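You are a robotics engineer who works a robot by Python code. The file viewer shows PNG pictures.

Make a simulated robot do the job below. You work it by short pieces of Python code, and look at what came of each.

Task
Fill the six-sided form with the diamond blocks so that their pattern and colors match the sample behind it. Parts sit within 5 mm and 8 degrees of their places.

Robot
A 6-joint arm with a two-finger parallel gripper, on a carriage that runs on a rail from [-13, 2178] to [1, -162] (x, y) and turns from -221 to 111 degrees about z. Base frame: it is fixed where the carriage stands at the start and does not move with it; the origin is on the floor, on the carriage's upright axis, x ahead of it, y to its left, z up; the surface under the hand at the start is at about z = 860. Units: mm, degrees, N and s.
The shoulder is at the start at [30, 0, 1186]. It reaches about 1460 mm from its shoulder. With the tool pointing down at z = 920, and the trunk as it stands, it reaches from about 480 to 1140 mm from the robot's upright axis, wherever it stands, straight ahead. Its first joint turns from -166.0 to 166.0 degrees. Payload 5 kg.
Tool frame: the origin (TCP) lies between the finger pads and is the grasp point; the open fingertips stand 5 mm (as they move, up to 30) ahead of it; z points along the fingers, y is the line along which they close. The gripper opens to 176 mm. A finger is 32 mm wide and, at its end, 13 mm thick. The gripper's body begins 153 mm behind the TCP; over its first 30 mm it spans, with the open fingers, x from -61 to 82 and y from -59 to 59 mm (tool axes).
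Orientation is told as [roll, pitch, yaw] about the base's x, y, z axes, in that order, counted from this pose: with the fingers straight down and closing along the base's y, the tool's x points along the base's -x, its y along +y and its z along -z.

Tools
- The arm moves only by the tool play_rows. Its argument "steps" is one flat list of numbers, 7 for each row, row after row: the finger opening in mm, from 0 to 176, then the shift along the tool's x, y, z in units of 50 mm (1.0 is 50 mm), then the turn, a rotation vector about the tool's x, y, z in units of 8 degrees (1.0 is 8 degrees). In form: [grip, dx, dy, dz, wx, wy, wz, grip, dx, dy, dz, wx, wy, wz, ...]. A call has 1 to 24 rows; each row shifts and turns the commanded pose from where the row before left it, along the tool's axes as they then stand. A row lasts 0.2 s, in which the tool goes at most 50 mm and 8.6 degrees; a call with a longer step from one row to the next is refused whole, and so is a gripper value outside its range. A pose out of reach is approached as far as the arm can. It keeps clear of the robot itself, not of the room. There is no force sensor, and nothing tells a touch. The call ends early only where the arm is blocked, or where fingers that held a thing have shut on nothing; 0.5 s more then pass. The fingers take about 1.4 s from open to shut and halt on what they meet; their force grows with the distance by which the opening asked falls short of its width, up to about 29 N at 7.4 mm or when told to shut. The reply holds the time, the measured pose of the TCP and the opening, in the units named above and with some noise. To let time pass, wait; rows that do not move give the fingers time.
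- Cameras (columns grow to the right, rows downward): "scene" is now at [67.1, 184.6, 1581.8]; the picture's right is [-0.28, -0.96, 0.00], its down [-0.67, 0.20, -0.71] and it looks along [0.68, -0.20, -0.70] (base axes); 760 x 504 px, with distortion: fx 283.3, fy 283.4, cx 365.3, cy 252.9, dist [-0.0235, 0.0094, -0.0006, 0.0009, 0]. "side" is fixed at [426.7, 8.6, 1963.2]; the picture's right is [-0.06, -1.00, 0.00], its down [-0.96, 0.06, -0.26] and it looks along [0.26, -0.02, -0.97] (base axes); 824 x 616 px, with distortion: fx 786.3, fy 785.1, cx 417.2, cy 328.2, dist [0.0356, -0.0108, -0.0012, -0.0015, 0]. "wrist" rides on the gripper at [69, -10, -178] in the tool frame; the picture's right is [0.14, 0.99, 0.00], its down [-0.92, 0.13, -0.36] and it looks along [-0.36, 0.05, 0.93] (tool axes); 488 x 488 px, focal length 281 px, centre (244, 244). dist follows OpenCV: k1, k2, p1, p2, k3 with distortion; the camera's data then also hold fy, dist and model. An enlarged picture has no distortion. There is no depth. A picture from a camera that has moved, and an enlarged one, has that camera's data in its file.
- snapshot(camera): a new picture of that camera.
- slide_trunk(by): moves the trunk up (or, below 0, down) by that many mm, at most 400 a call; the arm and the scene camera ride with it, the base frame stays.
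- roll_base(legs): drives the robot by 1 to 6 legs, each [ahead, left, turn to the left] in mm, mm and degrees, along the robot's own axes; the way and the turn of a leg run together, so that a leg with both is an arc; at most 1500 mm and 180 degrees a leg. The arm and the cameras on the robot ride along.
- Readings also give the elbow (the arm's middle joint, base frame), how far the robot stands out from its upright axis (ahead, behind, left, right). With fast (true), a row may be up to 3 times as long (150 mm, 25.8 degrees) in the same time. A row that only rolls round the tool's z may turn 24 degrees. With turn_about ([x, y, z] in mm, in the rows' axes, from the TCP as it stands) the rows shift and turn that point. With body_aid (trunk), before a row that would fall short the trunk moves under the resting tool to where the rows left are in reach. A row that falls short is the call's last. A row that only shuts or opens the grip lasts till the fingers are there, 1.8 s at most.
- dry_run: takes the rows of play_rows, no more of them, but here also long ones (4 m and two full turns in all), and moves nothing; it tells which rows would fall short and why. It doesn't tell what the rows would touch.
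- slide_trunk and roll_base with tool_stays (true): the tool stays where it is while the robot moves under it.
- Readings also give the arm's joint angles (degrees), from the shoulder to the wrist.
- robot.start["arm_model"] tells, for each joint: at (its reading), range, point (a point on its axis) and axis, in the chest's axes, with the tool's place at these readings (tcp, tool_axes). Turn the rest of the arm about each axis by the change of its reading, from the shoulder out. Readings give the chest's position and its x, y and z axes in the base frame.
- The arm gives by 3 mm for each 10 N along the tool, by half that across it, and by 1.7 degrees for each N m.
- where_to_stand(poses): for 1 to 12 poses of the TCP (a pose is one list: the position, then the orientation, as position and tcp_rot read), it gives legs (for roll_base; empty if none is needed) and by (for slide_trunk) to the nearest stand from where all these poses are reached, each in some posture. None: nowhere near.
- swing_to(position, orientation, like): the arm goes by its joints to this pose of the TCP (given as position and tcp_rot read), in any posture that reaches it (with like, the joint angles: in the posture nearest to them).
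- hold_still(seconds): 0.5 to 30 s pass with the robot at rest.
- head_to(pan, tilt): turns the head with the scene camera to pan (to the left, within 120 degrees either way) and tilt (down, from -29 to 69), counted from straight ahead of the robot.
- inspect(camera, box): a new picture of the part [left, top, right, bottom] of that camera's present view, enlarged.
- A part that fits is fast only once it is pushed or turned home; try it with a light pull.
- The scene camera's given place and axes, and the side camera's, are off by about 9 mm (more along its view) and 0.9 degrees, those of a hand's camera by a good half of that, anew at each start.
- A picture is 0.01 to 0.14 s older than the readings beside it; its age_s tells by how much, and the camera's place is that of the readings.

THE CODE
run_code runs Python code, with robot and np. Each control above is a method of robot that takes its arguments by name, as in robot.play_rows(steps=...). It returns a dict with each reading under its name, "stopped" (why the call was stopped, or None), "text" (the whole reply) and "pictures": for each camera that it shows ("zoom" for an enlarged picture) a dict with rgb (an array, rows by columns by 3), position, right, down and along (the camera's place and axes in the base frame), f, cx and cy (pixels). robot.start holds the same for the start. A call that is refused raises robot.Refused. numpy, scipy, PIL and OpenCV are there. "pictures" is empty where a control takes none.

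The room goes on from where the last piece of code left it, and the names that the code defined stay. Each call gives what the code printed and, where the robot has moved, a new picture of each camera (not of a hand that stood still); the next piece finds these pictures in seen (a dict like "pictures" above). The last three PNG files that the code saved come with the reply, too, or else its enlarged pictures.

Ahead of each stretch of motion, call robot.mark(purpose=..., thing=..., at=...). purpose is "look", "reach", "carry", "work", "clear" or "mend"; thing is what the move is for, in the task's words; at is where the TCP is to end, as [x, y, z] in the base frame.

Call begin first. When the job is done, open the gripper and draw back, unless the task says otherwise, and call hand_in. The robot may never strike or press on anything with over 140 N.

Request:
begin()

```text
The code runs in /workdir/runs/start0.
time: 0.0
position: [659.5, -278.0, 1199.9]
tcp_rot: [0.0, 0.0, 0.0]
grip_width: 176.3
joint angles: [23.8, 21.6, 0.0, 104.4, 0.0, 53.9, -23.8]
elbow: [286.9, -112.0, 1771.7]
trunk travel left (down, up): [-153.0, 197.0]
robot x, y, heading: [-0.3, -0.2, 0.0]
stands out: [728.0, 247.0, 2409.0, 398.0]
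chest position: [0.3, 0.7, 1186.8]
chest axes: [[1.0, 0.0, 0.0], [0.0, 1.0, 0.0], [0.0, 0.0, 1.0]]
head pan, tilt: [-16.2, 44.6]
at 0 s; pictures: scene, wrist, side
```

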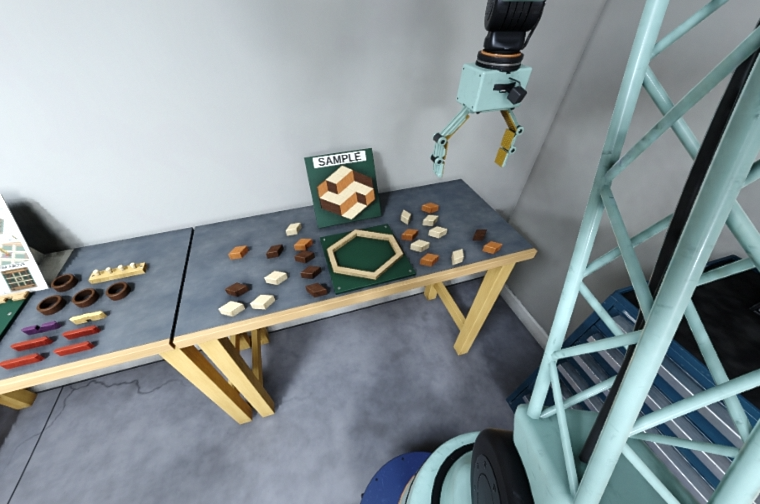

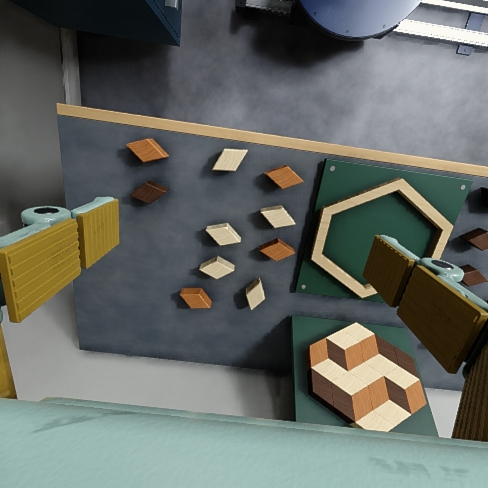

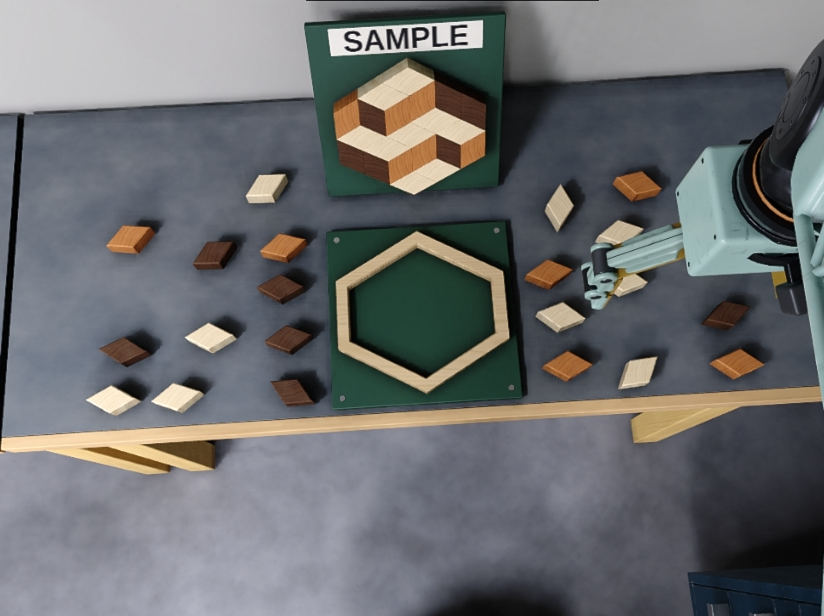

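```python
print(robot.start.keys())
print(robot.start['arm_model'])
from PIL import Image
for k,p in robot.start['pictures'].items():
    print(k,{a:b for a,b in p.items() if a!='rgb'})
z1=robot.inspect(camera='side',box=[310,30,510,210])
z2=robot.inspect(camera='side',box=[310,205,540,420])
z3=robot.inspect(camera='wrist',box=[280,300,440,450])
print(z1['text'])
print({a:b for a,b in z1['pictures']['zoom'].items() if a!='rgb'}, z1['pictures']['zoom']['rgb'].shape)
```

```text
dict_keys(['stopped', 'text', 'time', 'position', 'tcp_rot', 'grip_width', 'joint angles', 'elbow', 'trunk travel left (down, up)', 'robot x, y, heading', 'stands out', 'chest position', 'chest axes', 'head pan, tilt', 'pictures', 'arm_model'])
{'at': [23.79, 21.64, 0.0, 104.41, 0.0, 53.95, -23.79], 'range': [[-164.0, 164.0], [-84.0, 118.0], [0.0, 0.0], [2.0, 147.0], [-164.0, 164.0], [-115.0, 115.0], [-172.0, 172.0]], 'point': [[30.0, 0.0, -178.0], [30.0, 0.0, 0.0], [95.8, -29.0, 181.1], [287.5, -113.5, 587.2], [423.1, -173.3, 535.0], [659.7, -277.6, 346.8], [659.7, -277.6, 276.8]], 'axis': [[0.0, 0.0, -1.0], [0.4034, 0.915, 0.0], [0.0, 0.0, 0.0], [0.4034, 0.915, 0.0], [0.7398, -0.3261, -0.5885], [0.4034, 0.915, 0.0], [0.0, 0.0, -1.0]], 'slides': [False, False, False, False, False, False, False], 'tcp': [659.8, -277.6, 13.8], 'tool_axes': [[-1.0, -0.0001, 0.0], [-0.0001, 1.0, 0.0], [0.0, 0.0, -1.0]]}
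scene {'position': array([  67.1,  184.6, 1581.8]), 'right': array([-0.2793, -0.9602,  0.    ]), 'down': array([-0.6744,  0.1962, -0.7118]), 'along': array([ 0.6835, -0.1988, -0.7024]), 'f': 283.3, 'cx': 365.3, 'cy': 252.9, 'fy': 283.4, 'dist': array([-0.0235,  0.0094, -0.0006,  0.0009,  0.    ]), 'model': 'radial', 'age_s': 0.108}
wrist {'position': array([ 588.6, -286. , 1377.1]), 'right': array([-0.1372,  0.9906, -0.001 ]), 'down': array([0.9231, 0.1282, 0.3626]), 'along': array([ 0.3593,  0.0488, -0.9319]), 'f': 280.8, 'cx': 244.0, 'cy': 244.0, 'age_s': 0.098}
side {'position': array([ 426.7,    8.6, 1963.2]), 'right': array([-0.0586, -0.9983,  0.    ]), 'down': array([-0.964 ,  0.0566, -0.2599]), 'along': array([ 0.2595, -0.0152, -0.9656]), 'f': 786.3, 'cx': 417.2, 'cy': 328.2, 'fy': 785.1, 'dist': array([ 0.0356, -0.0108, -0.0012, -0.0015,  0.    ]), 'model': 'radial', 'age_s': 0.09}
3.43 times; it has an f, cx and cy of its own
{'position': array([ 426.7,    8.6, 1963.2]), 'right': array([-0.0586, -0.9983,  0.    ]), 'down': array([-0.964 ,  0.0566, -0.2599]), 'along': array([ 0.2595, -0.0152, -0.9656]), 'f': 2698.4, 'cx': 436.3, 'cy': 1018.3, 'age_s': 0.09} (613, 824, 3)
at 0 s; pictures: 002_zoom.png, 003_zoom.png, 004_zoom.png
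```

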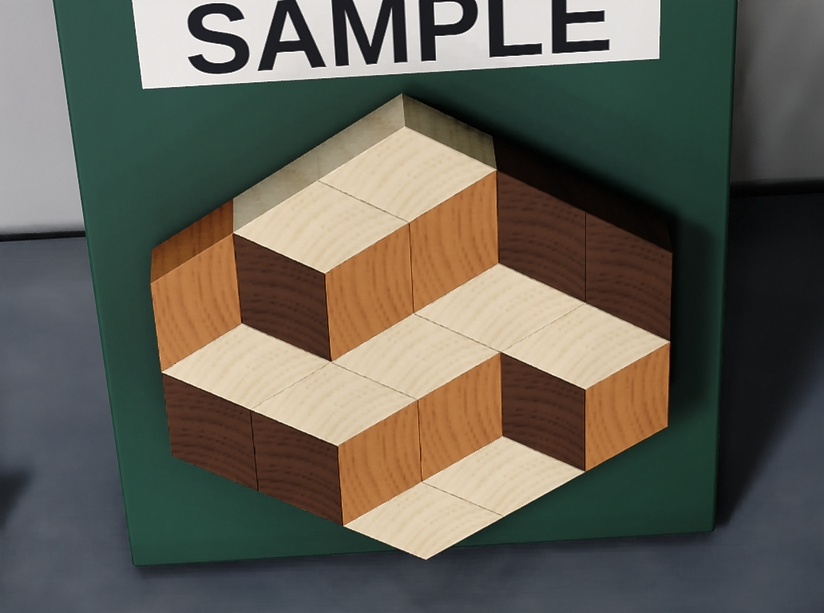

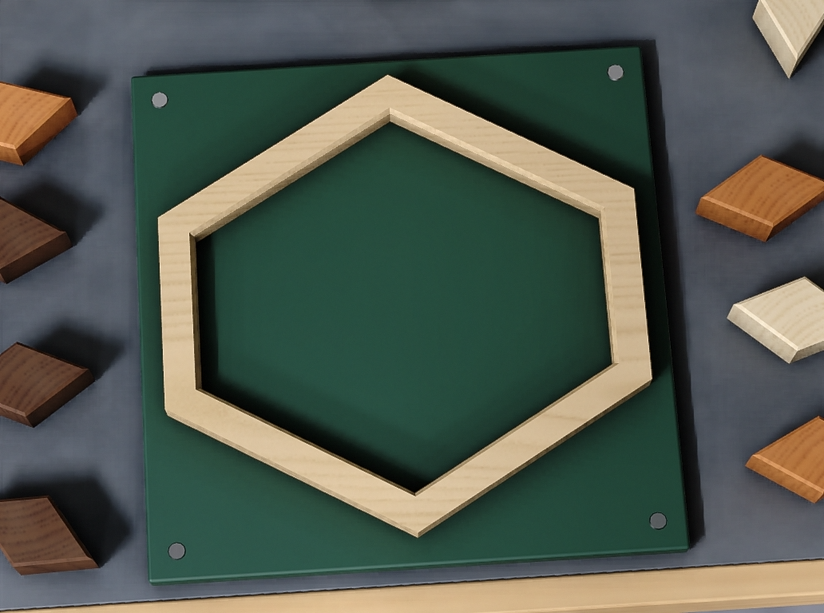

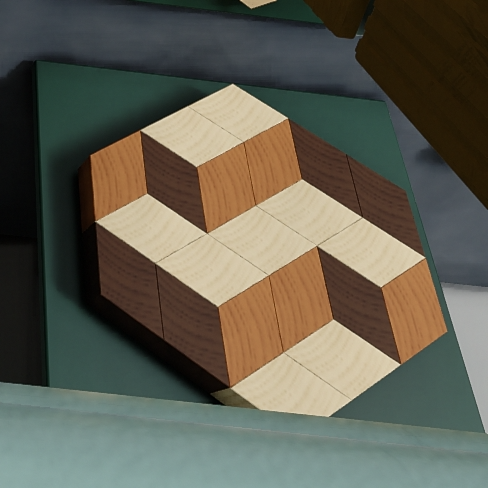

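```python
a=robot.inspect(camera='side',box=[70,150,330,430])
b=robot.inspect(camera='side',box=[510,150,790,410])
c=robot.inspect(camera='scene',box=[300,200,450,300])
```

```text
at 0 s; pictures: 005_zoom.png, 006_zoom.png, 007_zoom.png
```

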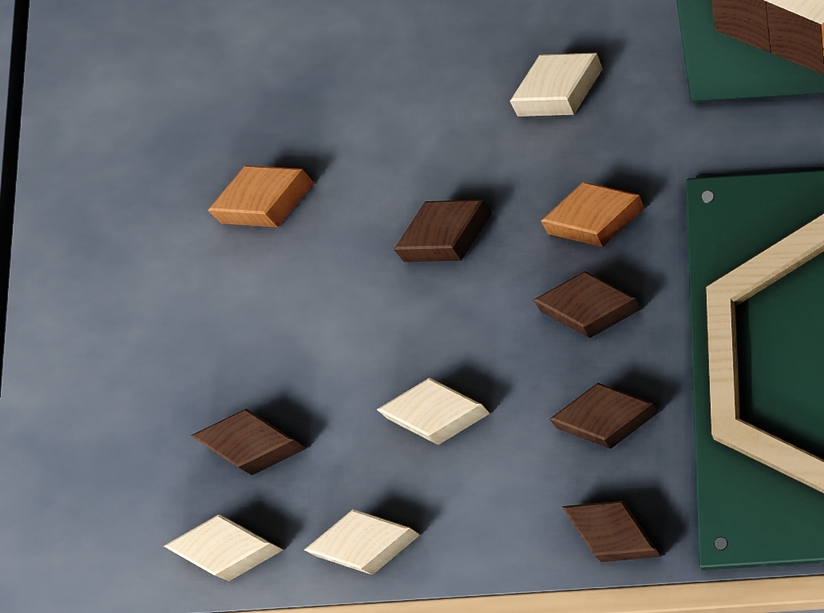

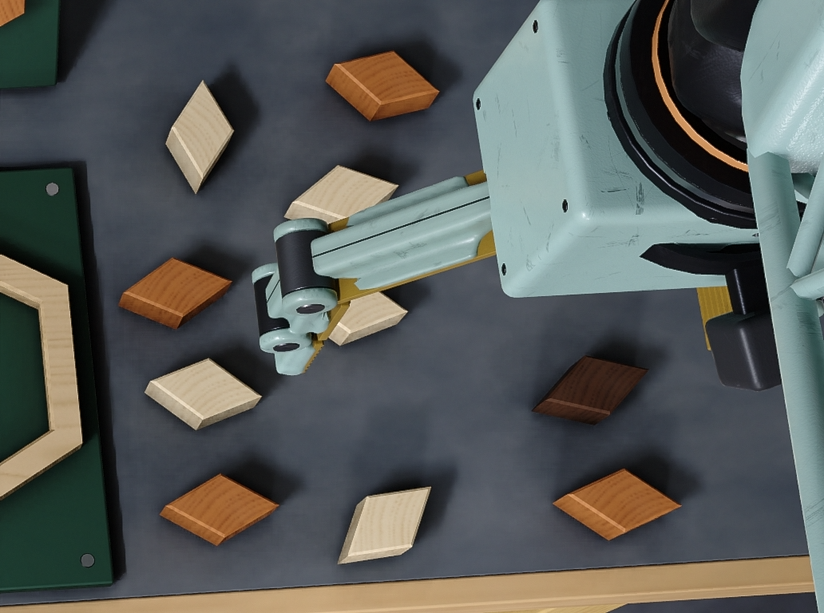

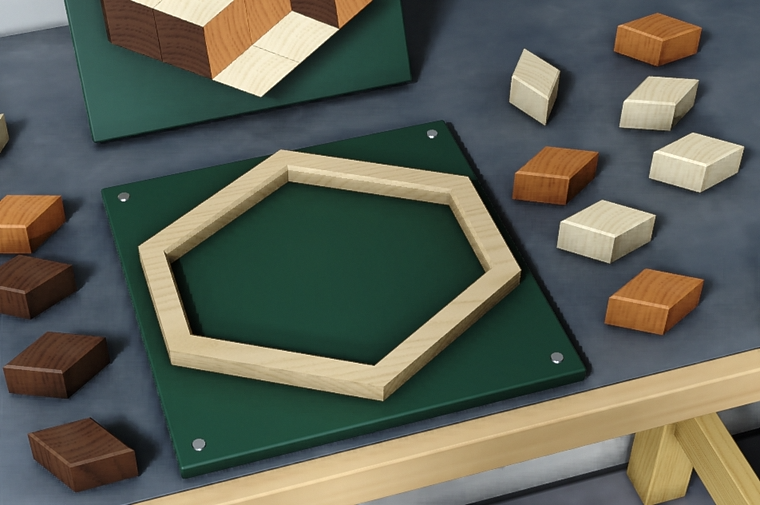

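```python
a=robot.inspect(camera='scene',box=[205,235,335,320])
b=robot.inspect(camera='side',box=[510,245,648,390])
c=robot.inspect(camera='wrist',box=[170,195,300,325])
```

```text
at 0 s; pictures: 008_zoom.png, 009_zoom.png, 010_zoom.png
```

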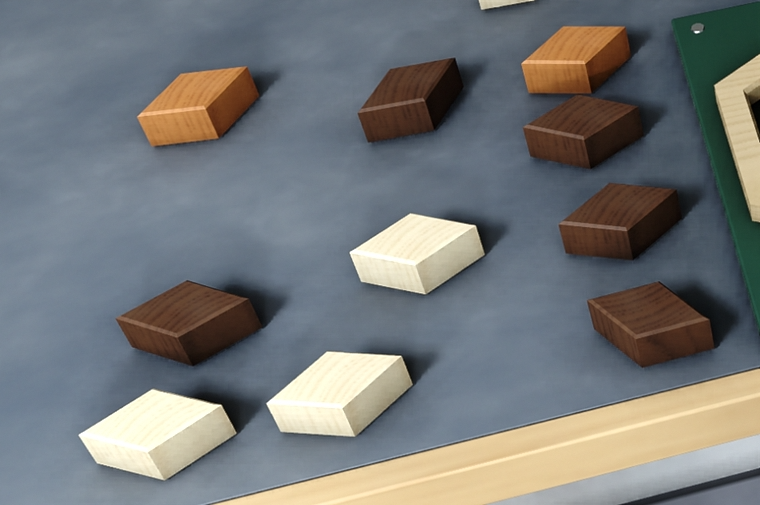

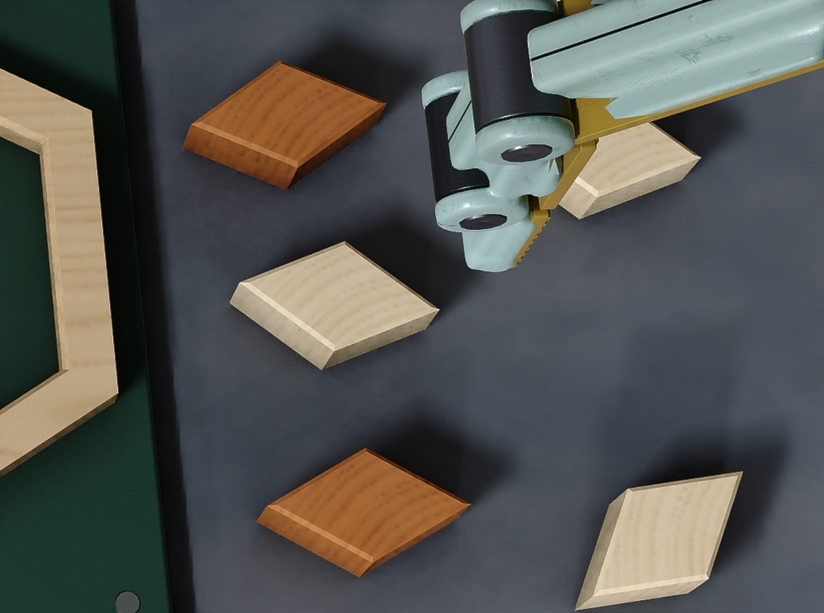

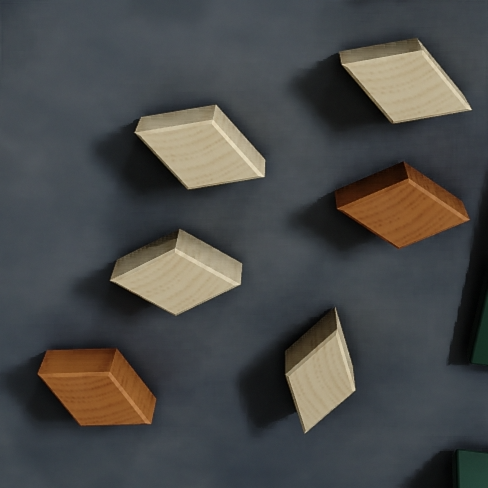

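```python
import cv2, pickle, time
from scipy.spatial.transform import Rotation as Rot
from scipy.optimize import least_squares
from scipy import ndimage as ndi
def camR(p):
    R=np.array([p['right'],p['down'],p['along']],float)
    u,s,vt=np.linalg.svd(R); return u@vt
def ray(p,uv):
    uv=np.atleast_2d(uv).astype(float)
    if 'dist' in p:
        K=np.array([[p['f'],0,p['cx']],[0,p['fy'],p['cy']],[0,0,1]])
        n=cv2.undistortPoints(uv[:,None,:],K,np.array(p['dist']))[:,0]
    else: n=(uv-[p['cx'],p['cy']])/p['f']
    return np.c_[n,np.ones(len(n))]@camR(p)
def onz(p,uv,z):
    d=ray(p,uv); o=np.array(p['position'])
    return o+d*((z-o[2])/d[:,2])[:,None]
def tri(obs):
    A=np.zeros((3,3));b=np.zeros(3)
    for p,uv in obs:
        d=ray(p,uv)[0]; d/=np.linalg.norm(d); M=np.eye(3)-np.outer(d,d); A+=M;b+=M@p['position']
    return np.linalg.solve(A,b)
def zoom(cam,box):
    p=robot.inspect(camera=cam,box=[int(round(v)) for v in box])['pictures']['zoom']; p['cam']=cam; p['box']=box; return p
p=z2['pictures']['zoom']
inner=[(390,108),(601,207),(615,362),(416,493),(197,389),(190,233)]
P=onz(p,inner,878); print(P.round(1)); print(np.linalg.norm(P-np.roll(P,1,0),axis=1))
p=b['pictures']['zoom']
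P=onz(p,[(238,285),(345,241),(439,310),(331,351)],879); print(P.round(1)); print(np.linalg.norm(P-np.roll(P,1,0),axis=1))
print(b['text'],a['text'],c['text'])
za=zoom('side',[330,215,467,318]); zb=zoom('side',[400,300,537,403]); zc=zoom('scene',[315,215,425,298])
print(za['f'],zb['f'],zc['f'])
```

```text
[[ 848.1  -16.4  878. ]
 [ 788.  -120.7  878. ]
 [ 706.  -120.9  878. ]
 [ 645.2  -17.3  878. ]
 [ 704.4   88.6  878. ]
 [ 786.4   89.2  878. ]]
[122.29888501 120.42480201  81.97144684 120.1696218  121.30813483
  81.99793962]
[[ 731.3 -182.4  879. ]
 [ 744.8 -220.4  879. ]
 [ 718.6 -249.6  879. ]
 [ 706.4 -211.5  879. ]]
[38.34906538 40.27199552 39.25174829 39.99046714]
4.22 times; it has an f, cx and cy of its own 5.78 times; it has an f, cx and cy of its own 3.75 times; it has an f, cx and cy of its own
4678.8 4671.1 1719.7
at 0 s; pictures: 011_zoom.png, 012_zoom.png, 013_zoom.png
```

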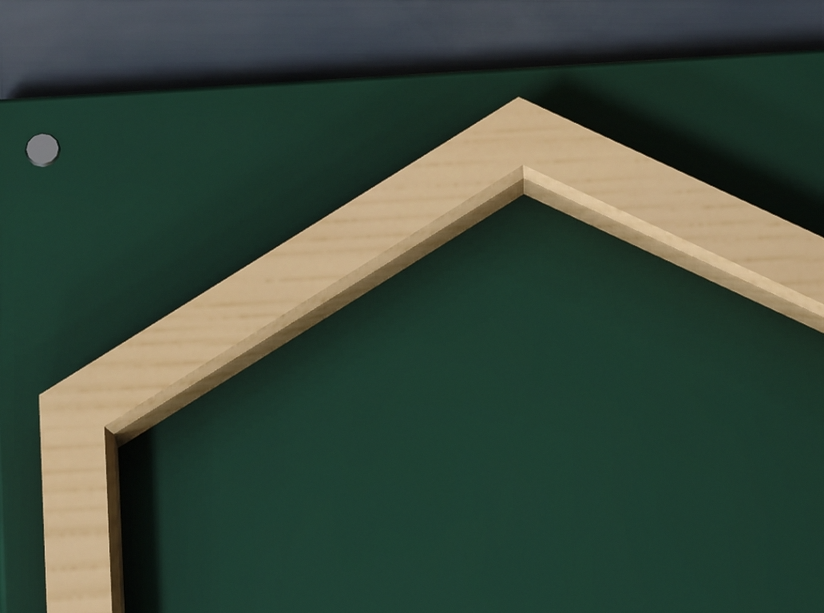

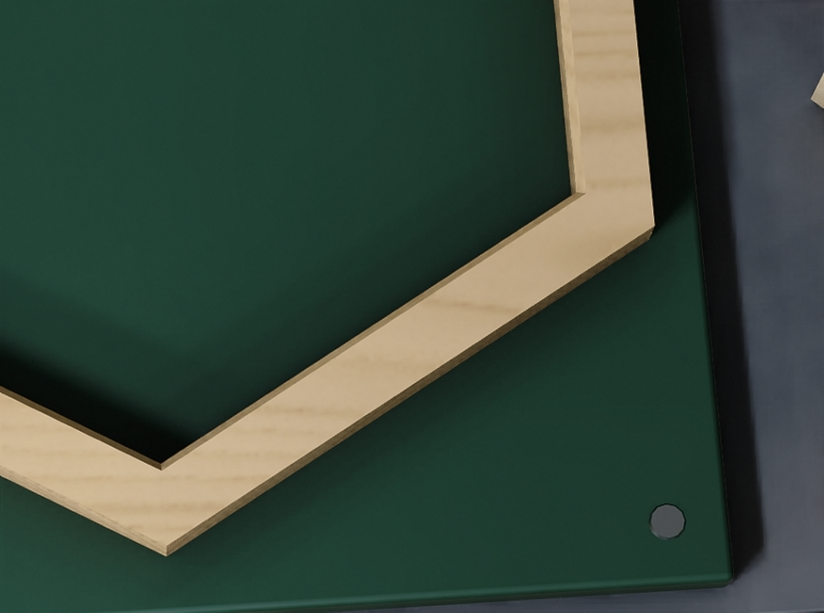

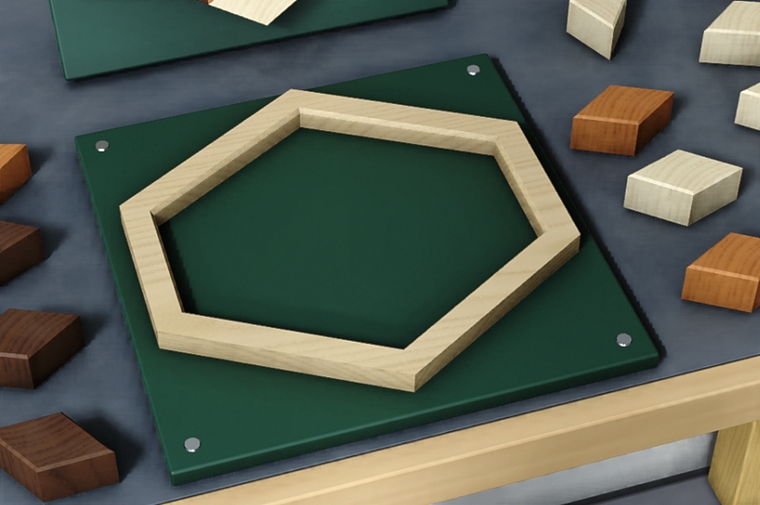

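```python
S0=robot.start['pictures']
# rough top centres in side picture
BL=[('L',266,184),('O',129,236),('D',212,252),('O',283,244),('D',280,286),('L',208,335),('D',123,349),('D',288,337),('L',111,399),('L',176,397),('D',291,391),
    ('L',560,204),('O',639,183),('L',622,230),('O',550,271),('L',627,280),('L',561,314),('D',727,313),('O',568,364),('L',640,371),('O',739,362)]
P0=onz(S0['side'],[(u,v) for _,u,v in BL],880)
print(P0.round(0))
def proj(p,X,corr=None):
    R=camR(p); o=np.array(p['position'],float)
    Xc=(np.atleast_2d(X)-o)@R.T
    if corr is not None:
        Xc=(Xc-corr[:3])@Rot.from_rotvec(np.radians(corr[3:6])).as_matrix()
    n=Xc[:,:2]/Xc[:,2:3]
    if 'dist' in p:
        k1,k2,p1,p2,k3=p['dist']; x,y=n.T; r2=x*x+y*y; s=1+k1*r2+k2*r2*r2
        n=np.c_[x*s+2*p1*x*y+p2*(r2+2*x*x), y*s+p1*(r2+2*y*y)+2*p2*x*y]
        return n*[p['f'],p['fy']]+[p['cx'],p['cy']]-0.5
    return n*p['f']+[p['cx'],p['cy']]-0.5
zw=zoom('wrist',[290,150,480,340])
zw2=zoom('wrist',[110,120,310,320])
zs=zoom('scene',[390,190,520,275])
print(proj(zw2,P0[11:]).round(0)); print(proj(zs,P0[11:]).round(0)); print(proj(a['pictures']['zoom'],P0[:11]).round(0))
```

```text
[[ 954.  204.  880.]
 [ 882.  404.  880.]
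 [ 850.  284.  880.]
 [ 857.  180.  880.]
 [ 792.  186.  880.]
 [ 725.  288.  880.]
 [ 712.  407.  880.]
 [ 716.  175.  880.]
 [ 641.  420.  880.]
 [ 638.  331.  880.]
 [ 637.  173.  880.]
 [ 896. -232.  880.]
 [ 923. -353.  880.]
 [ 850. -318.  880.]
 [ 793. -206.  880.]
 [ 772. -316.  880.]
 [ 727. -215.  880.]
 [ 714. -452.  880.]
 [ 653. -217.  880.]
 [ 637. -317.  880.]
 [ 642. -457.  880.]]
[[341. 434.]
 [194. 444.]
 [243. 372.]
 [392. 325.]
 [256. 283.]
 [395. 244.]
 [ 79. 185.]
 [410. 145.]
 [274. 103.]
 [ 72.  81.]]
[[ 98. 167.]
 [241. 116.]
 [242. 185.]
 [122. 268.]
 [291. 257.]
 [177. 332.]
 [523. 275.]
 [232. 414.]
 [396. 398.]
 [596. 348.]]
[[537. -34.]
 [221.  97.]
 [425.  93.]
 [592.  54.]
 [597. 125.]
 [432. 243.]
 [211. 308.]
 [634. 213.]
 [180. 418.]
 [359. 382.]
 [662. 316.]]
at 0 s; pictures: 014_zoom.png, 015_zoom.png, 016_zoom.png
```

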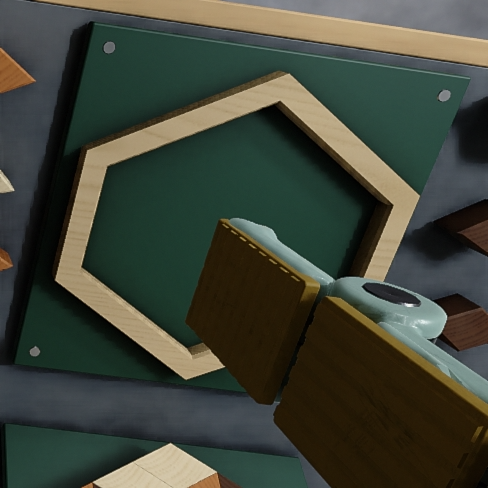

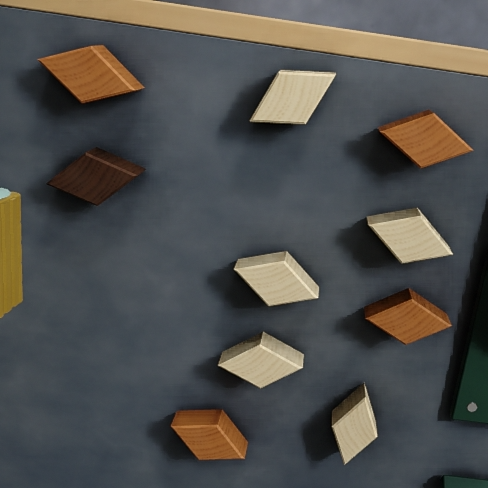

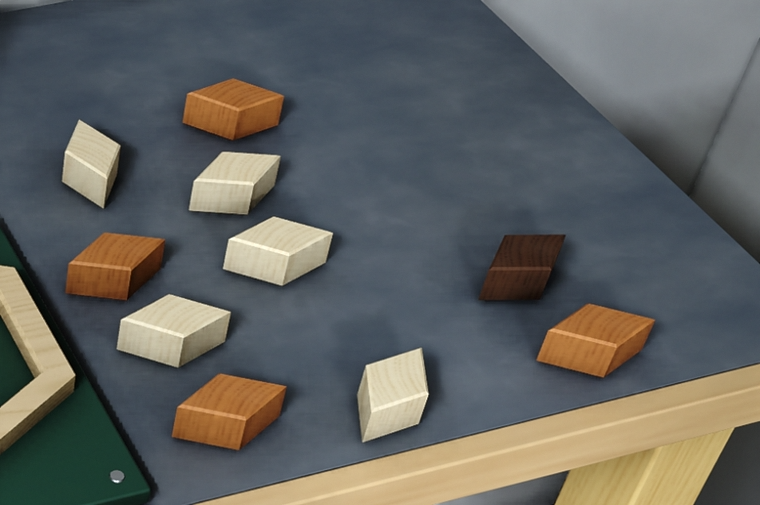

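```python
sl=zoom('side',[70,150,330,430]); sr=zoom('side',[510,150,790,410]); sa=a['pictures']['zoom']; sa['cam']='scene'; sf=z2['pictures']['zoom']; sf['cam']='side'
OB=[(sl,{0:[(511,101),(598,53)],1:[(208,210),(303,169)],2:[(394,249),(484,200)],3:[(541,221),(640,194)],4:[(534,300),(636,297)],5:[(377,409),(484,405)],6:[(191,435),(298,442)],7:[(550,417),(655,403)],8:[(164,546),(273,545)],9:[(304,550),(411,528)],10:[(563,506),(654,555)]}),
(sr,{11:[(203,80),(200,185)],12:[(333,65),(440,91)],13:[(292,204),(398,185)],14:[(123,293),(232,282)],16:[(150,381),(261,396)],17:[(545,401),(648,369)],18:[(166,506),(279,506)],19:[(341,559),(431,487)],20:[(568,496),(681,505)]}),
(zw2,{11:[(345,464),(363,396)],12:[(245,459),(171,425)],13:[(303,366),(218,365)],14:[(452,325),(365,316)],15:[(319,297),(234,268)],16:[(453,254),(368,223)],17:[(137,175),(47,184)],18:[(473,150),(381,134)],19:[(336,72),(250,121)],20:[(132,91),(38,58)]}),
(zs,{11:[(80,120),(104,180)],12:[(184,93),(283,97)],13:[(192,182),(280,155)],14:[(68,265),(165,239)],15:[(226,239),(333,233)],16:[(119,320),(231,313)],17:[(488,268),(565,234)],18:[(175,406),(287,386)],19:[(363,412),(422,348)],20:[(545,336),(656,320)]}),
(sa,{1:[(137,117),(248,67)],2:[(358,114),(456,58)],3:[(521,63),(627,26)],4:[(523,126),(640,106)],5:[(350,254),(477,225)],6:[(116,319),(249,299)],7:[(559,224),(678,189)],8:[(79,436),(222,405)],9:[(267,403),(402,356)],10:[(587,301),(710,320)]})]
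OF=[(sf,[(388,75),(634,188),(652,379),(418,533),(165,409),(158,217)]),(zc,[(291,89),(517,121),(580,234),(415,375),(157,331),(120,207)]),(zw,[(187,379),(57,281),(87,150),(289,74),(420,197)])]
s3=np.sqrt(3)
def R2(t): t=np.radians(t); return np.array([[np.cos(t),-np.sin(t)],[np.sin(t),np.cos(t)]])
def hexv(f,pitch,off,z):
    V=np.array([(2.5,0),(1,-1.5*s3),(-1,-1.5*s3),(-2.5,0),(-1,1.5*s3),(1,1.5*s3)])*pitch
    ang=np.radians([0,-60,-120,180,120,60]); V=V+off*2/s3*np.c_[np.cos(ang),np.sin(ang)]
    return np.c_[V@R2(f[2]).T+f[:2],np.full(6,z)]
def rhv(b,side,z):
    V=np.array([(s3/2,0),(0,.5),(-s3/2,0),(0,-.5)])*side
    return np.c_[V@R2(b[2]).T+b[:2],np.full(4,z)]
B=np.zeros((21,3))
for p,d in OB[::-1]:
    for i,uv in d.items():
        Q=onz(p,uv,880); B[i,:2]=Q.mean(0)[:2]; dd=Q[0]-Q[1]; B[i,2]=np.degrees(np.arctan2(dd[1],dd[0]))
CI={'side':0,'scene':1,'wrist':2}
sig=np.array([[5,5,9,.5,.5,.5],[5,5,9,.5,.5,.5],[3,3,5,.3,.3,.3]])
def res(x):
    C=x[:18].reshape(3,6); Bb=x[18:81].reshape(21,3); side,zt=x[81:83]; f=x[83:86]; pitch,off,zr=x[86:89]
    r=[(C/sig).ravel(),[(zt-880)/10]]
    for p,d in OB:
        for i,uv in d.items(): r.append((proj(p,rhv(Bb[i],side,zt)[[0,2]],C[CI[p['cam']]])-uv).ravel())
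    for p,uv in OF: r.append((proj(p,hexv(f,pitch,off,zr)[:len(uv)],C[CI[p['cam']]])-uv).ravel())
    return np.concatenate(r)
x0=np.r_[np.zeros(18),B.ravel(),39,880,746,-16,0,40,18,878]
s=least_squares(res,x0,loss='soft_l1'); x=s.x
np.set_printoptions(suppress=True,precision=2,linewidth=160)
print(x[:18].reshape(3,6)); print(x[81:]); print(x[18:81].reshape(21,3)); print(np.sqrt(np.mean(s.fun**2)),abs(s.fun).max())
```

```text
[[ 0.26 -1.09 -4.96 -0.27 -0.38  0.04]
 [-0.56  4.69 12.79 -0.28  0.06  0.69]
 [-0.16  0.11 -1.19  0.09 -0.28 -0.29]]
[ 39.36 885.89 739.66  -9.31   0.25  39.84  17.7  885.51]
[[ 946.07  210.86  118.24]
 [ 876.07  412.38  112.1 ]
 [ 843.47  288.67  117.88]
 [ 849.81  187.52  102.53]
 [ 786.05  192.03   87.75]
 [ 717.9   293.67   89.64]
 [ 704.28  414.23   83.45]
 [ 709.09  181.99   94.88]
 [ 635.14  427.84   87.94]
 [ 634.    338.9    98.42]
 [ 630.25  179.13   60.02]
 [ 887.44 -223.17   -7.55]
 [ 916.21 -343.27   70.24]
 [ 839.18 -307.63   97.28]
 [ 784.36 -197.58   92.93]
 [ 767.47 -302.77   77.75]
 [ 718.85 -207.89   77.98]
 [ 707.73 -444.28  103.81]
 [ 646.79 -210.23   86.8 ]
 [ 631.05 -307.08  124.12]
 [ 635.45 -448.93   80.76]]
1.0279843167315397 5.293821885886871
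at 0 s; pictures: 017_zoom.png, 018_zoom.png
```

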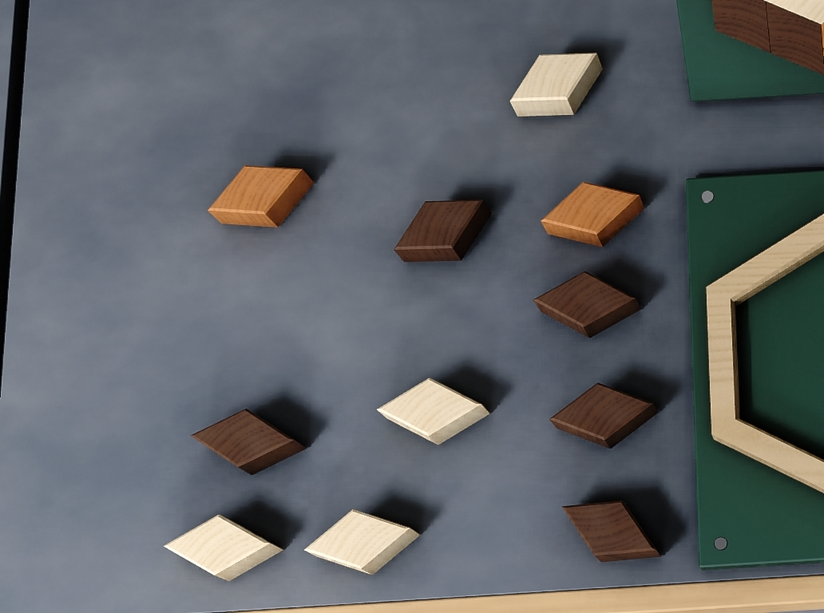

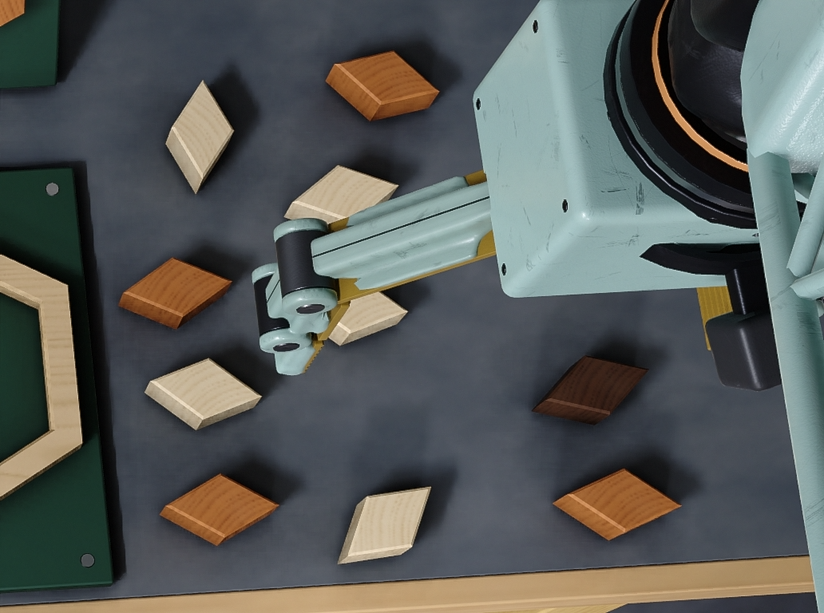

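```python
C=x[:18].reshape(3,6).copy(); B=x[18:81].reshape(21,3).copy(); F=x[83:86].copy()
SZ={'side':(824,616),'scene':(760,504),'wrist':(488,488)}
def zoom_at(cam,X,base=None,k=6,corr=None):
    base=base or S0[cam]
    u,v=proj(base,X,C[CI[cam]] if corr is None else corr)[0]; W,H=SZ[cam]; w,h=W/k/2,H/k/2
    u=np.clip(u,w,W-w); v=np.clip(v,h,H-h)
    return zoom(cam,[u-w,v-h,u+w,v+h])
def block_mesh(b,side,z0,h,c,cz):
    V=np.vstack([rhv(b,side,z0),rhv(b,side,z0+h-cz),rhv(b,side-4*c/s3,z0+h)]); return V
BF=[[3,2,1,0],[8,9,10,11]]+[[i,(i+1)%4,4+(i+1)%4,4+i] for i in range(4)]+[[4+i,4+(i+1)%4,8+(i+1)%4,8+i] for i in range(4)]
def edges_of(Fs):
    E={}
    for fi,f in enumerate(Fs):
        for i in range(len(f)): E.setdefault(tuple(sorted((f[i],f[(i+1)%len(f)]))),[]).append(fi)
    return E
BE=edges_of(BF)
def vis_edges(V,o):
    cs=[]
    for f in BF:
        n=np.cross(V[f[1]]-V[f[0]],V[f[2]]-V[f[1]]); n/=np.linalg.norm(n); d=o-V[f].mean(0); cs.append(n@d/np.linalg.norm(d))
    return [(e,sum(cs[f]>0 for f in fs)) for e,fs in BE.items() if any(cs[f]>0 for f in fs)]
def prep(p):
    if 'img' not in p: p['img']=cv2.GaussianBlur(np.sqrt(p['rgb'].astype(np.float32)+4)*16,(0,0),0.7)
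    return p['img']
def find_edge(p,u0,u1,w,t0,t1,minmag=1.5):
    img=prep(p); d=u1-u0; L=np.linalg.norm(d)
    if L<6: return None
    n=np.array([-d[1],d[0]])/L
    ts=np.linspace(t0,t1,max(4,int(L*(t1-t0)))); ss=np.arange(-w-1,w+1.01,0.25)
    pts=u0+ts[:,None,None]*d+ss[None,:,None]*n
    H,W=img.shape[:2]
    if pts[...,0].min()<1 or pts[...,1].min()<1 or pts[...,0].max()>W-2 or pts[...,1].max()>H-2: return None
    pr=cv2.remap(img,pts[...,0].astype(np.float32),pts[...,1].astype(np.float32),cv2.INTER_CUBIC).mean(0)
    g=np.linalg.norm(pr[4:]-pr[:-4],axis=1); sg=ss[2:-2]
    pk=[k for k in range(1,len(g)-1) if g[k]>=g[k-1] and g[k]>g[k+1] and g[k]>minmag]
    if not pk: return None
    k=max(pk,key=lambda k:np.sqrt(g[k])*np.exp(-0.5*(sg[k]/(0.6*w))**2))
    den=g[k-1]-2*g[k]+g[k+1]; s_=sg[k]+0.25*(0.5*(g[k-1]-g[k+1])/den if den<0 else 0)
    return u0+(t0+t1)/2*d+s_*n, g[k]
def collect(p,U,E,w,seg=25,maxn=5):
    out=[]
    for (i,j) in E:
        L=np.linalg.norm(U[i]-U[j]); m=int(np.clip(L*0.76//seg,1,maxn)); T=np.linspace(.12,.88,m+1)
        for k in range(m):
            r=find_edge(p,U[i],U[j],w,T[k],T[k+1])
            if r is not None: out.append((i,j,*r[0],r[1]))
    return np.array(out).reshape(-1,5)
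def eres(U,M):
    A=U[M[:,0].astype(int)];D=U[M[:,1].astype(int)]-A;Q=M[:,2:4]-A
    return (D[:,0]*Q[:,1]-D[:,1]*Q[:,0])/np.linalg.norm(D,axis=1)
def draw(p,UE,name=None,sc=1,crop=None):
    im=cv2.resize(p['rgb'],None,fx=sc,fy=sc,interpolation=cv2.INTER_CUBIC).copy()
    for U,E in UE:
        for i,j in E: cv2.line(im,tuple(int(v) for v in ((U[i]+.5)*sc-.5)*16),tuple(int(v) for v in ((U[j]+.5)*sc-.5)*16),(0,255,255),1,cv2.LINE_AA,4)
    if crop is not None:
        u,v,r=[int(t*sc) for t in crop]; im=cv2.getRectSubPix(im,(2*r,2*r),(u,v))
    if name: Image.fromarray(im).save(name)
    return im
ZB=[]
for i in range(21):
    for cam in ['side','scene','wrist']:
        if cam=='wrist' and i<11: continue
        if cam=='side' and i in (13,15): continue
        ZB.append((i,zoom_at(cam,np.r_[B[i,:2],878])))
ZF=[zoom_at('side',np.r_[F[:2]+d,880]) for d in [(55,50),(55,-50),(-55,50),(-55,-50)]]+[zc]+[zoom_at('wrist',np.r_[F[:2]+d,880]) for d in [(55,-65),(-50,-65),(-70,50)]]
ims=[]
for i,p in ZB:
    if i in (16,19):
        V=block_mesh(B[i],39.4,865,22,1.5,1.5); U=proj(p,V,C[CI[p['cam']]]); r=(U.max(0)-U.min(0)).max()*.6
        ims.append(cv2.resize(draw(p,[(U,[e for e,_ in vis_edges(V,p['position'])])],sc=3,crop=(*U.mean(0),r)),(450,450),interpolation=cv2.INTER_AREA))
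Image.fromarray(np.vstack([np.hstack(ims[:3]),np.hstack(ims[3:])])).save('o.png')
```

```text
at 0 s; pictures: o.png
```

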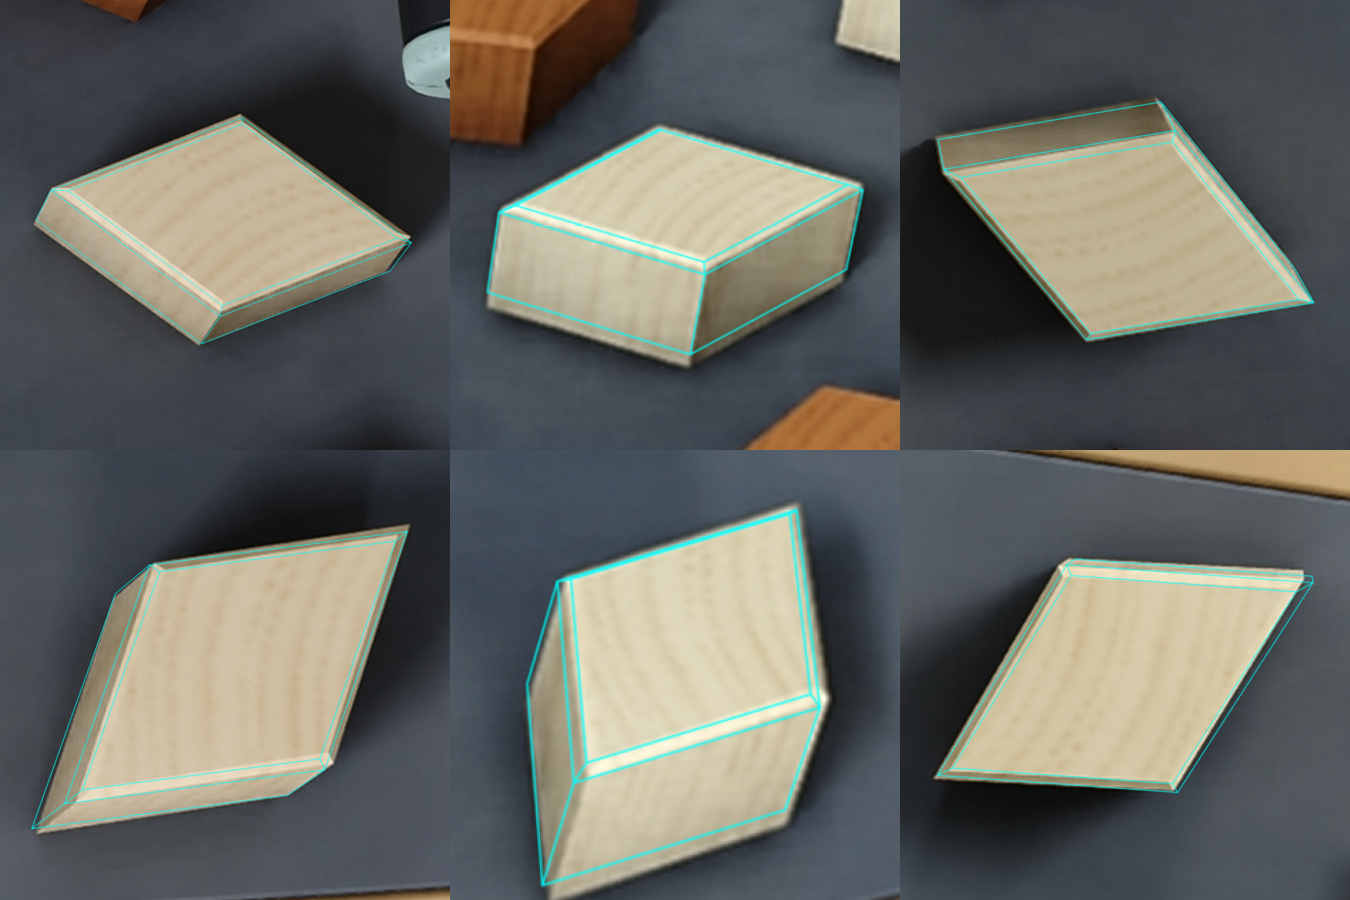

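```python
np.set_printoptions(precision=4)
for i,p in ZB:
    if p['cam']=='wrist': print(i,p['position'],p['right'],p['along'],p['f'],p['cx'],p['cy'],np.round(p['box']))
for i,p in ZB[:6]: print(i,p['position'],p['right'],p['along'],p['f'],p['cx'],p['cy'],np.round(p['box']))
r=robot.snapshot(camera='wrist'); print(r['text'], r.keys()); print({k:v for k,v in r['pictures']['wrist'].items() if k!='rgb'})
```

```text
11 [ 588.6 -286.  1377.1] [-0.1372  0.9906 -0.001 ] [ 0.3593  0.0488 -0.9319] 1670.9 175.6 -53.6 [215. 253. 296. 335.]
12 [ 588.6 -286.  1377.1] [-0.1372  0.9906 -0.001 ] [ 0.3593  0.0488 -0.9319] 1691.6 536.2 -84.3 [155. 258. 236. 339.]
13 [ 588.6 -286.  1377.1] [-0.1372  0.9906 -0.001 ] [ 0.3593  0.0488 -0.9319] 1670.9 404.7 104.1 [176. 227. 258. 308.]
14 [ 588.6 -286.  1377.1] [-0.1372  0.9906 -0.001 ] [ 0.3593  0.0488 -0.9319] 1691.6 48.2 210.9 [236. 209. 317. 290.]
15 [ 588.6 -286.  1377.1] [-0.1372  0.9906 -0.001 ] [ 0.3593  0.0488 -0.9319] 1691.6 367.5 301.2 [183. 194. 264. 275.]
16 [ 588.6 -286.  1377.1] [-0.1372  0.9906 -0.001 ] [ 0.3593  0.0488 -0.9319] 1691.6 42.2 409.7 [237. 176. 318. 257.]
17 [ 588.6 -286.  1377.1] [-0.1372  0.9906 -0.001 ] [ 0.3593  0.0488 -0.9319] 1691.6 819.4 554.3 [108. 152. 189. 233.]
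18 [ 588.6 -286.  1377.1] [-0.1372  0.9906 -0.001 ] [ 0.3593  0.0488 -0.9319] 1670.9 6.0 645.7 [243. 136. 325. 217.]
19 [ 588.6 -286.  1377.1] [-0.1372  0.9906 -0.001 ] [ 0.3593  0.0488 -0.9319] 1670.9 327.3 746.9 [189. 119. 271. 200.]
20 [ 588.6 -286.  1377.1] [-0.1372  0.9906 -0.001 ] [ 0.3593  0.0488 -0.9319] 1670.9 824.2 803.4 [106. 109. 187. 191.]
0 [ 426.7    8.6 1963.2] [-0.0586 -0.9983  0.    ] [ 0.2595 -0.0152 -0.9656] 4717.3 1308.7 1151.4 [198. 136. 336. 238.]
0 [  67.1  184.6 1581.8] [-0.2793 -0.9602  0.    ] [ 0.6835 -0.1988 -0.7024] 1683.3 809.3 400.7 [230. 186. 357. 270.]
1 [ 426.7    8.6 1963.2] [-0.0586 -0.9983  0.    ] [ 0.2595 -0.0152 -0.9656] 4733.4 2127.6 846.1 [ 61. 187. 199. 289.]
1 [  67.1  184.6 1581.8] [-0.2793 -0.9602  0.    ] [ 0.6835 -0.1988 -0.7024] 1681.1 1141.9 263.1 [175. 209. 301. 293.]
2 [ 426.7    8.6 1963.2] [-0.0586 -0.9983  0.    ] [ 0.2595 -0.0152 -0.9656] 4682.7 1613.3 744.1 [146. 203. 283. 306.]
2 [  67.1  184.6 1581.8] [-0.2793 -0.9602  0.    ] [ 0.6835 -0.1988 -0.7024] 1678.9 921.8 269.1 [211. 208. 338. 292.]
taken dict_keys(['stopped', 'text', 'taken', 'pictures'])
{'position': array([ 588.6, -286. , 1377.1]), 'right': array([-0.1372,  0.9906, -0.001 ]), 'down': array([0.9231, 0.1282, 0.3626]), 'along': array([ 0.3593,  0.0488, -0.9319]), 'f': 280.8, 'cx': 244.0, 'cy': 244.0, 'age_s': 0.098}
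at 0 s; pictures: none, as the robot has not moved
```

```python
np.set_printoptions(precision=2)
def form_mesh(f,pitch,oi,oc,oo,zf,hr,cz):
    # 0-5 inner bottom, 6-11 inner under bevel, 12-17 inner top, 18-23 outer top, 24-29 outer bottom
    return np.vstack([hexv(f,pitch,oi,zf),hexv(f,pitch,oi,zf+hr-cz),hexv(f,pitch,oi+oc,zf+hr),hexv(f,pitch,oo,zf+hr),hexv(f,pitch,oo,zf)])
def form_edges(V,o,outer_only=False):
    E=[]; c=V[:6].mean(0)
    for i in range(6):
        j=(i+1)%6; d=V[j]-V[i]; n=np.array([-d[1],d[0],0]); n/=np.linalg.norm(n)
        if n@(V[i]-c)<0:n=-n
        E.append((18+i,18+j))
        if n@(o-V[18+i])>0.08*np.linalg.norm(o-V[i]): E.append((24+i,24+j))
        if outer_only: continue
        E+= [(6+i,6+j),(12+i,12+j)]
        if n@(o-V[i])<-0.12*np.linalg.norm(o-V[i]): E.append((i,j))
    return E
G=np.array([39.4,863,24,1.5,1.5]); FG=np.array([39.84,0,2.5,17.7,871,14.5,2.5])
def unpack(x): return x[:18].reshape(3,6),x[18:81].reshape(21,3),x[81:86],x[86:89],x[89:96]
xx=np.r_[C.ravel(),B.ravel(),G,F,FG]
for wmm in [1.6,1.0,0.7,0.5]:
    C_,B_,G_,F_,FG_=unpack(xx); MB=[];MF=[]
    for i,p in ZB:
        V=block_mesh(B_[i],*G_); U=proj(p,V,C_[CI[p['cam']]]); sc=p['f']/np.linalg.norm(V[0]-p['position'])
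        MB.append(collect(p,U,[e for e,_ in vis_edges(V,p['position'])],max(1.5,wmm*sc)))
    for p in ZF:
        V=form_mesh(F_,*FG_); U=proj(p,V,C_[CI[p['cam']]]); sc=p['f']/np.linalg.norm(V[0]-p['position'])
        MF.append(collect(p,U,form_edges(V,p['position']),max(1.5,wmm*sc),maxn=10))
    def res(x):
        C_,B_,G_,F_,FG_=unpack(x); r=[(C_/sig).ravel()*.3,[(G_[1]-860)/6*.3]]
        for (i,p),M in zip(ZB,MB): r.append(eres(proj(p,block_mesh(B_[i],*G_),C_[CI[p['cam']]]),M))
        V=form_mesh(F_,*FG_)
        for p,M in zip(ZF,MF): r.append(eres(proj(p,V,C_[CI[p['cam']]]),M))
        return np.concatenate(r)
    s=least_squares(res,xx,loss='soft_l1',f_scale=.5,x_scale='jac',max_nfev=15); xx=s.x
    print(wmm,len(s.fun),np.median(abs(s.fun)),xx[81:])
C,B,G,F,FG=[v.copy() for v in unpack(xx)]; print(C)
ims=[]
for i,p in ZB:
    if i in (16,17):
        V=block_mesh(B[i],*G); U=proj(p,V,C[CI[p['cam']]]); r=(U.max(0)-U.min(0)).max()*.6
        ims.append(cv2.resize(draw(p,[(U,[e for e,_ in vis_edges(V,p['position'])])],sc=3,crop=(*U.mean(0),r)),(450,450),interpolation=cv2.INTER_AREA))
Image.fromarray(np.vstack([np.hstack(ims[:3]),np.hstack(ims[3:])])).save('o.png')
V=form_mesh(F,*FG)
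for k,n in [(1,'f1.png'),(4,'f2.png')]:
    p=ZF[k]; draw(p,[(proj(p,V,C[CI[p['cam']]]),form_edges(V,p['position']))],n,sc=2)
```

```text
1.6 2240 0.2240505885809541 [ 39.12 862.66  26.32   1.41   1.48 741.27  -8.63   0.24  39.67   0.45   2.03  18.13 872.99  14.01   3.02]
1.0 2215 0.11149378861528463 [ 39.18 862.46  26.52   1.51   1.6  741.56  -8.4    0.23  39.72   0.38   2.02  18.05 872.96  14.     2.98]
0.7 2217 0.10321590893266012 [ 39.18 862.46  26.51   1.52   1.58 741.54  -8.33   0.23  39.76   0.31   2.    17.97 872.94  14.02   2.97]
0.5 2213 0.10178907775320543 [ 39.19 862.49  26.49   1.52   1.57 741.68  -8.33   0.23  39.75   0.33   2.    17.99 872.98  14.02   2.97]
[[-0.3   2.05 -4.82 -0.01 -0.39  0.07]
 [-1.57  4.38 13.47 -0.19  0.04  0.68]
 [-0.86  1.01 -1.53 -0.08 -0.12 -0.22]]
at 0 s; pictures: o.png, f1.png, f2.png
```

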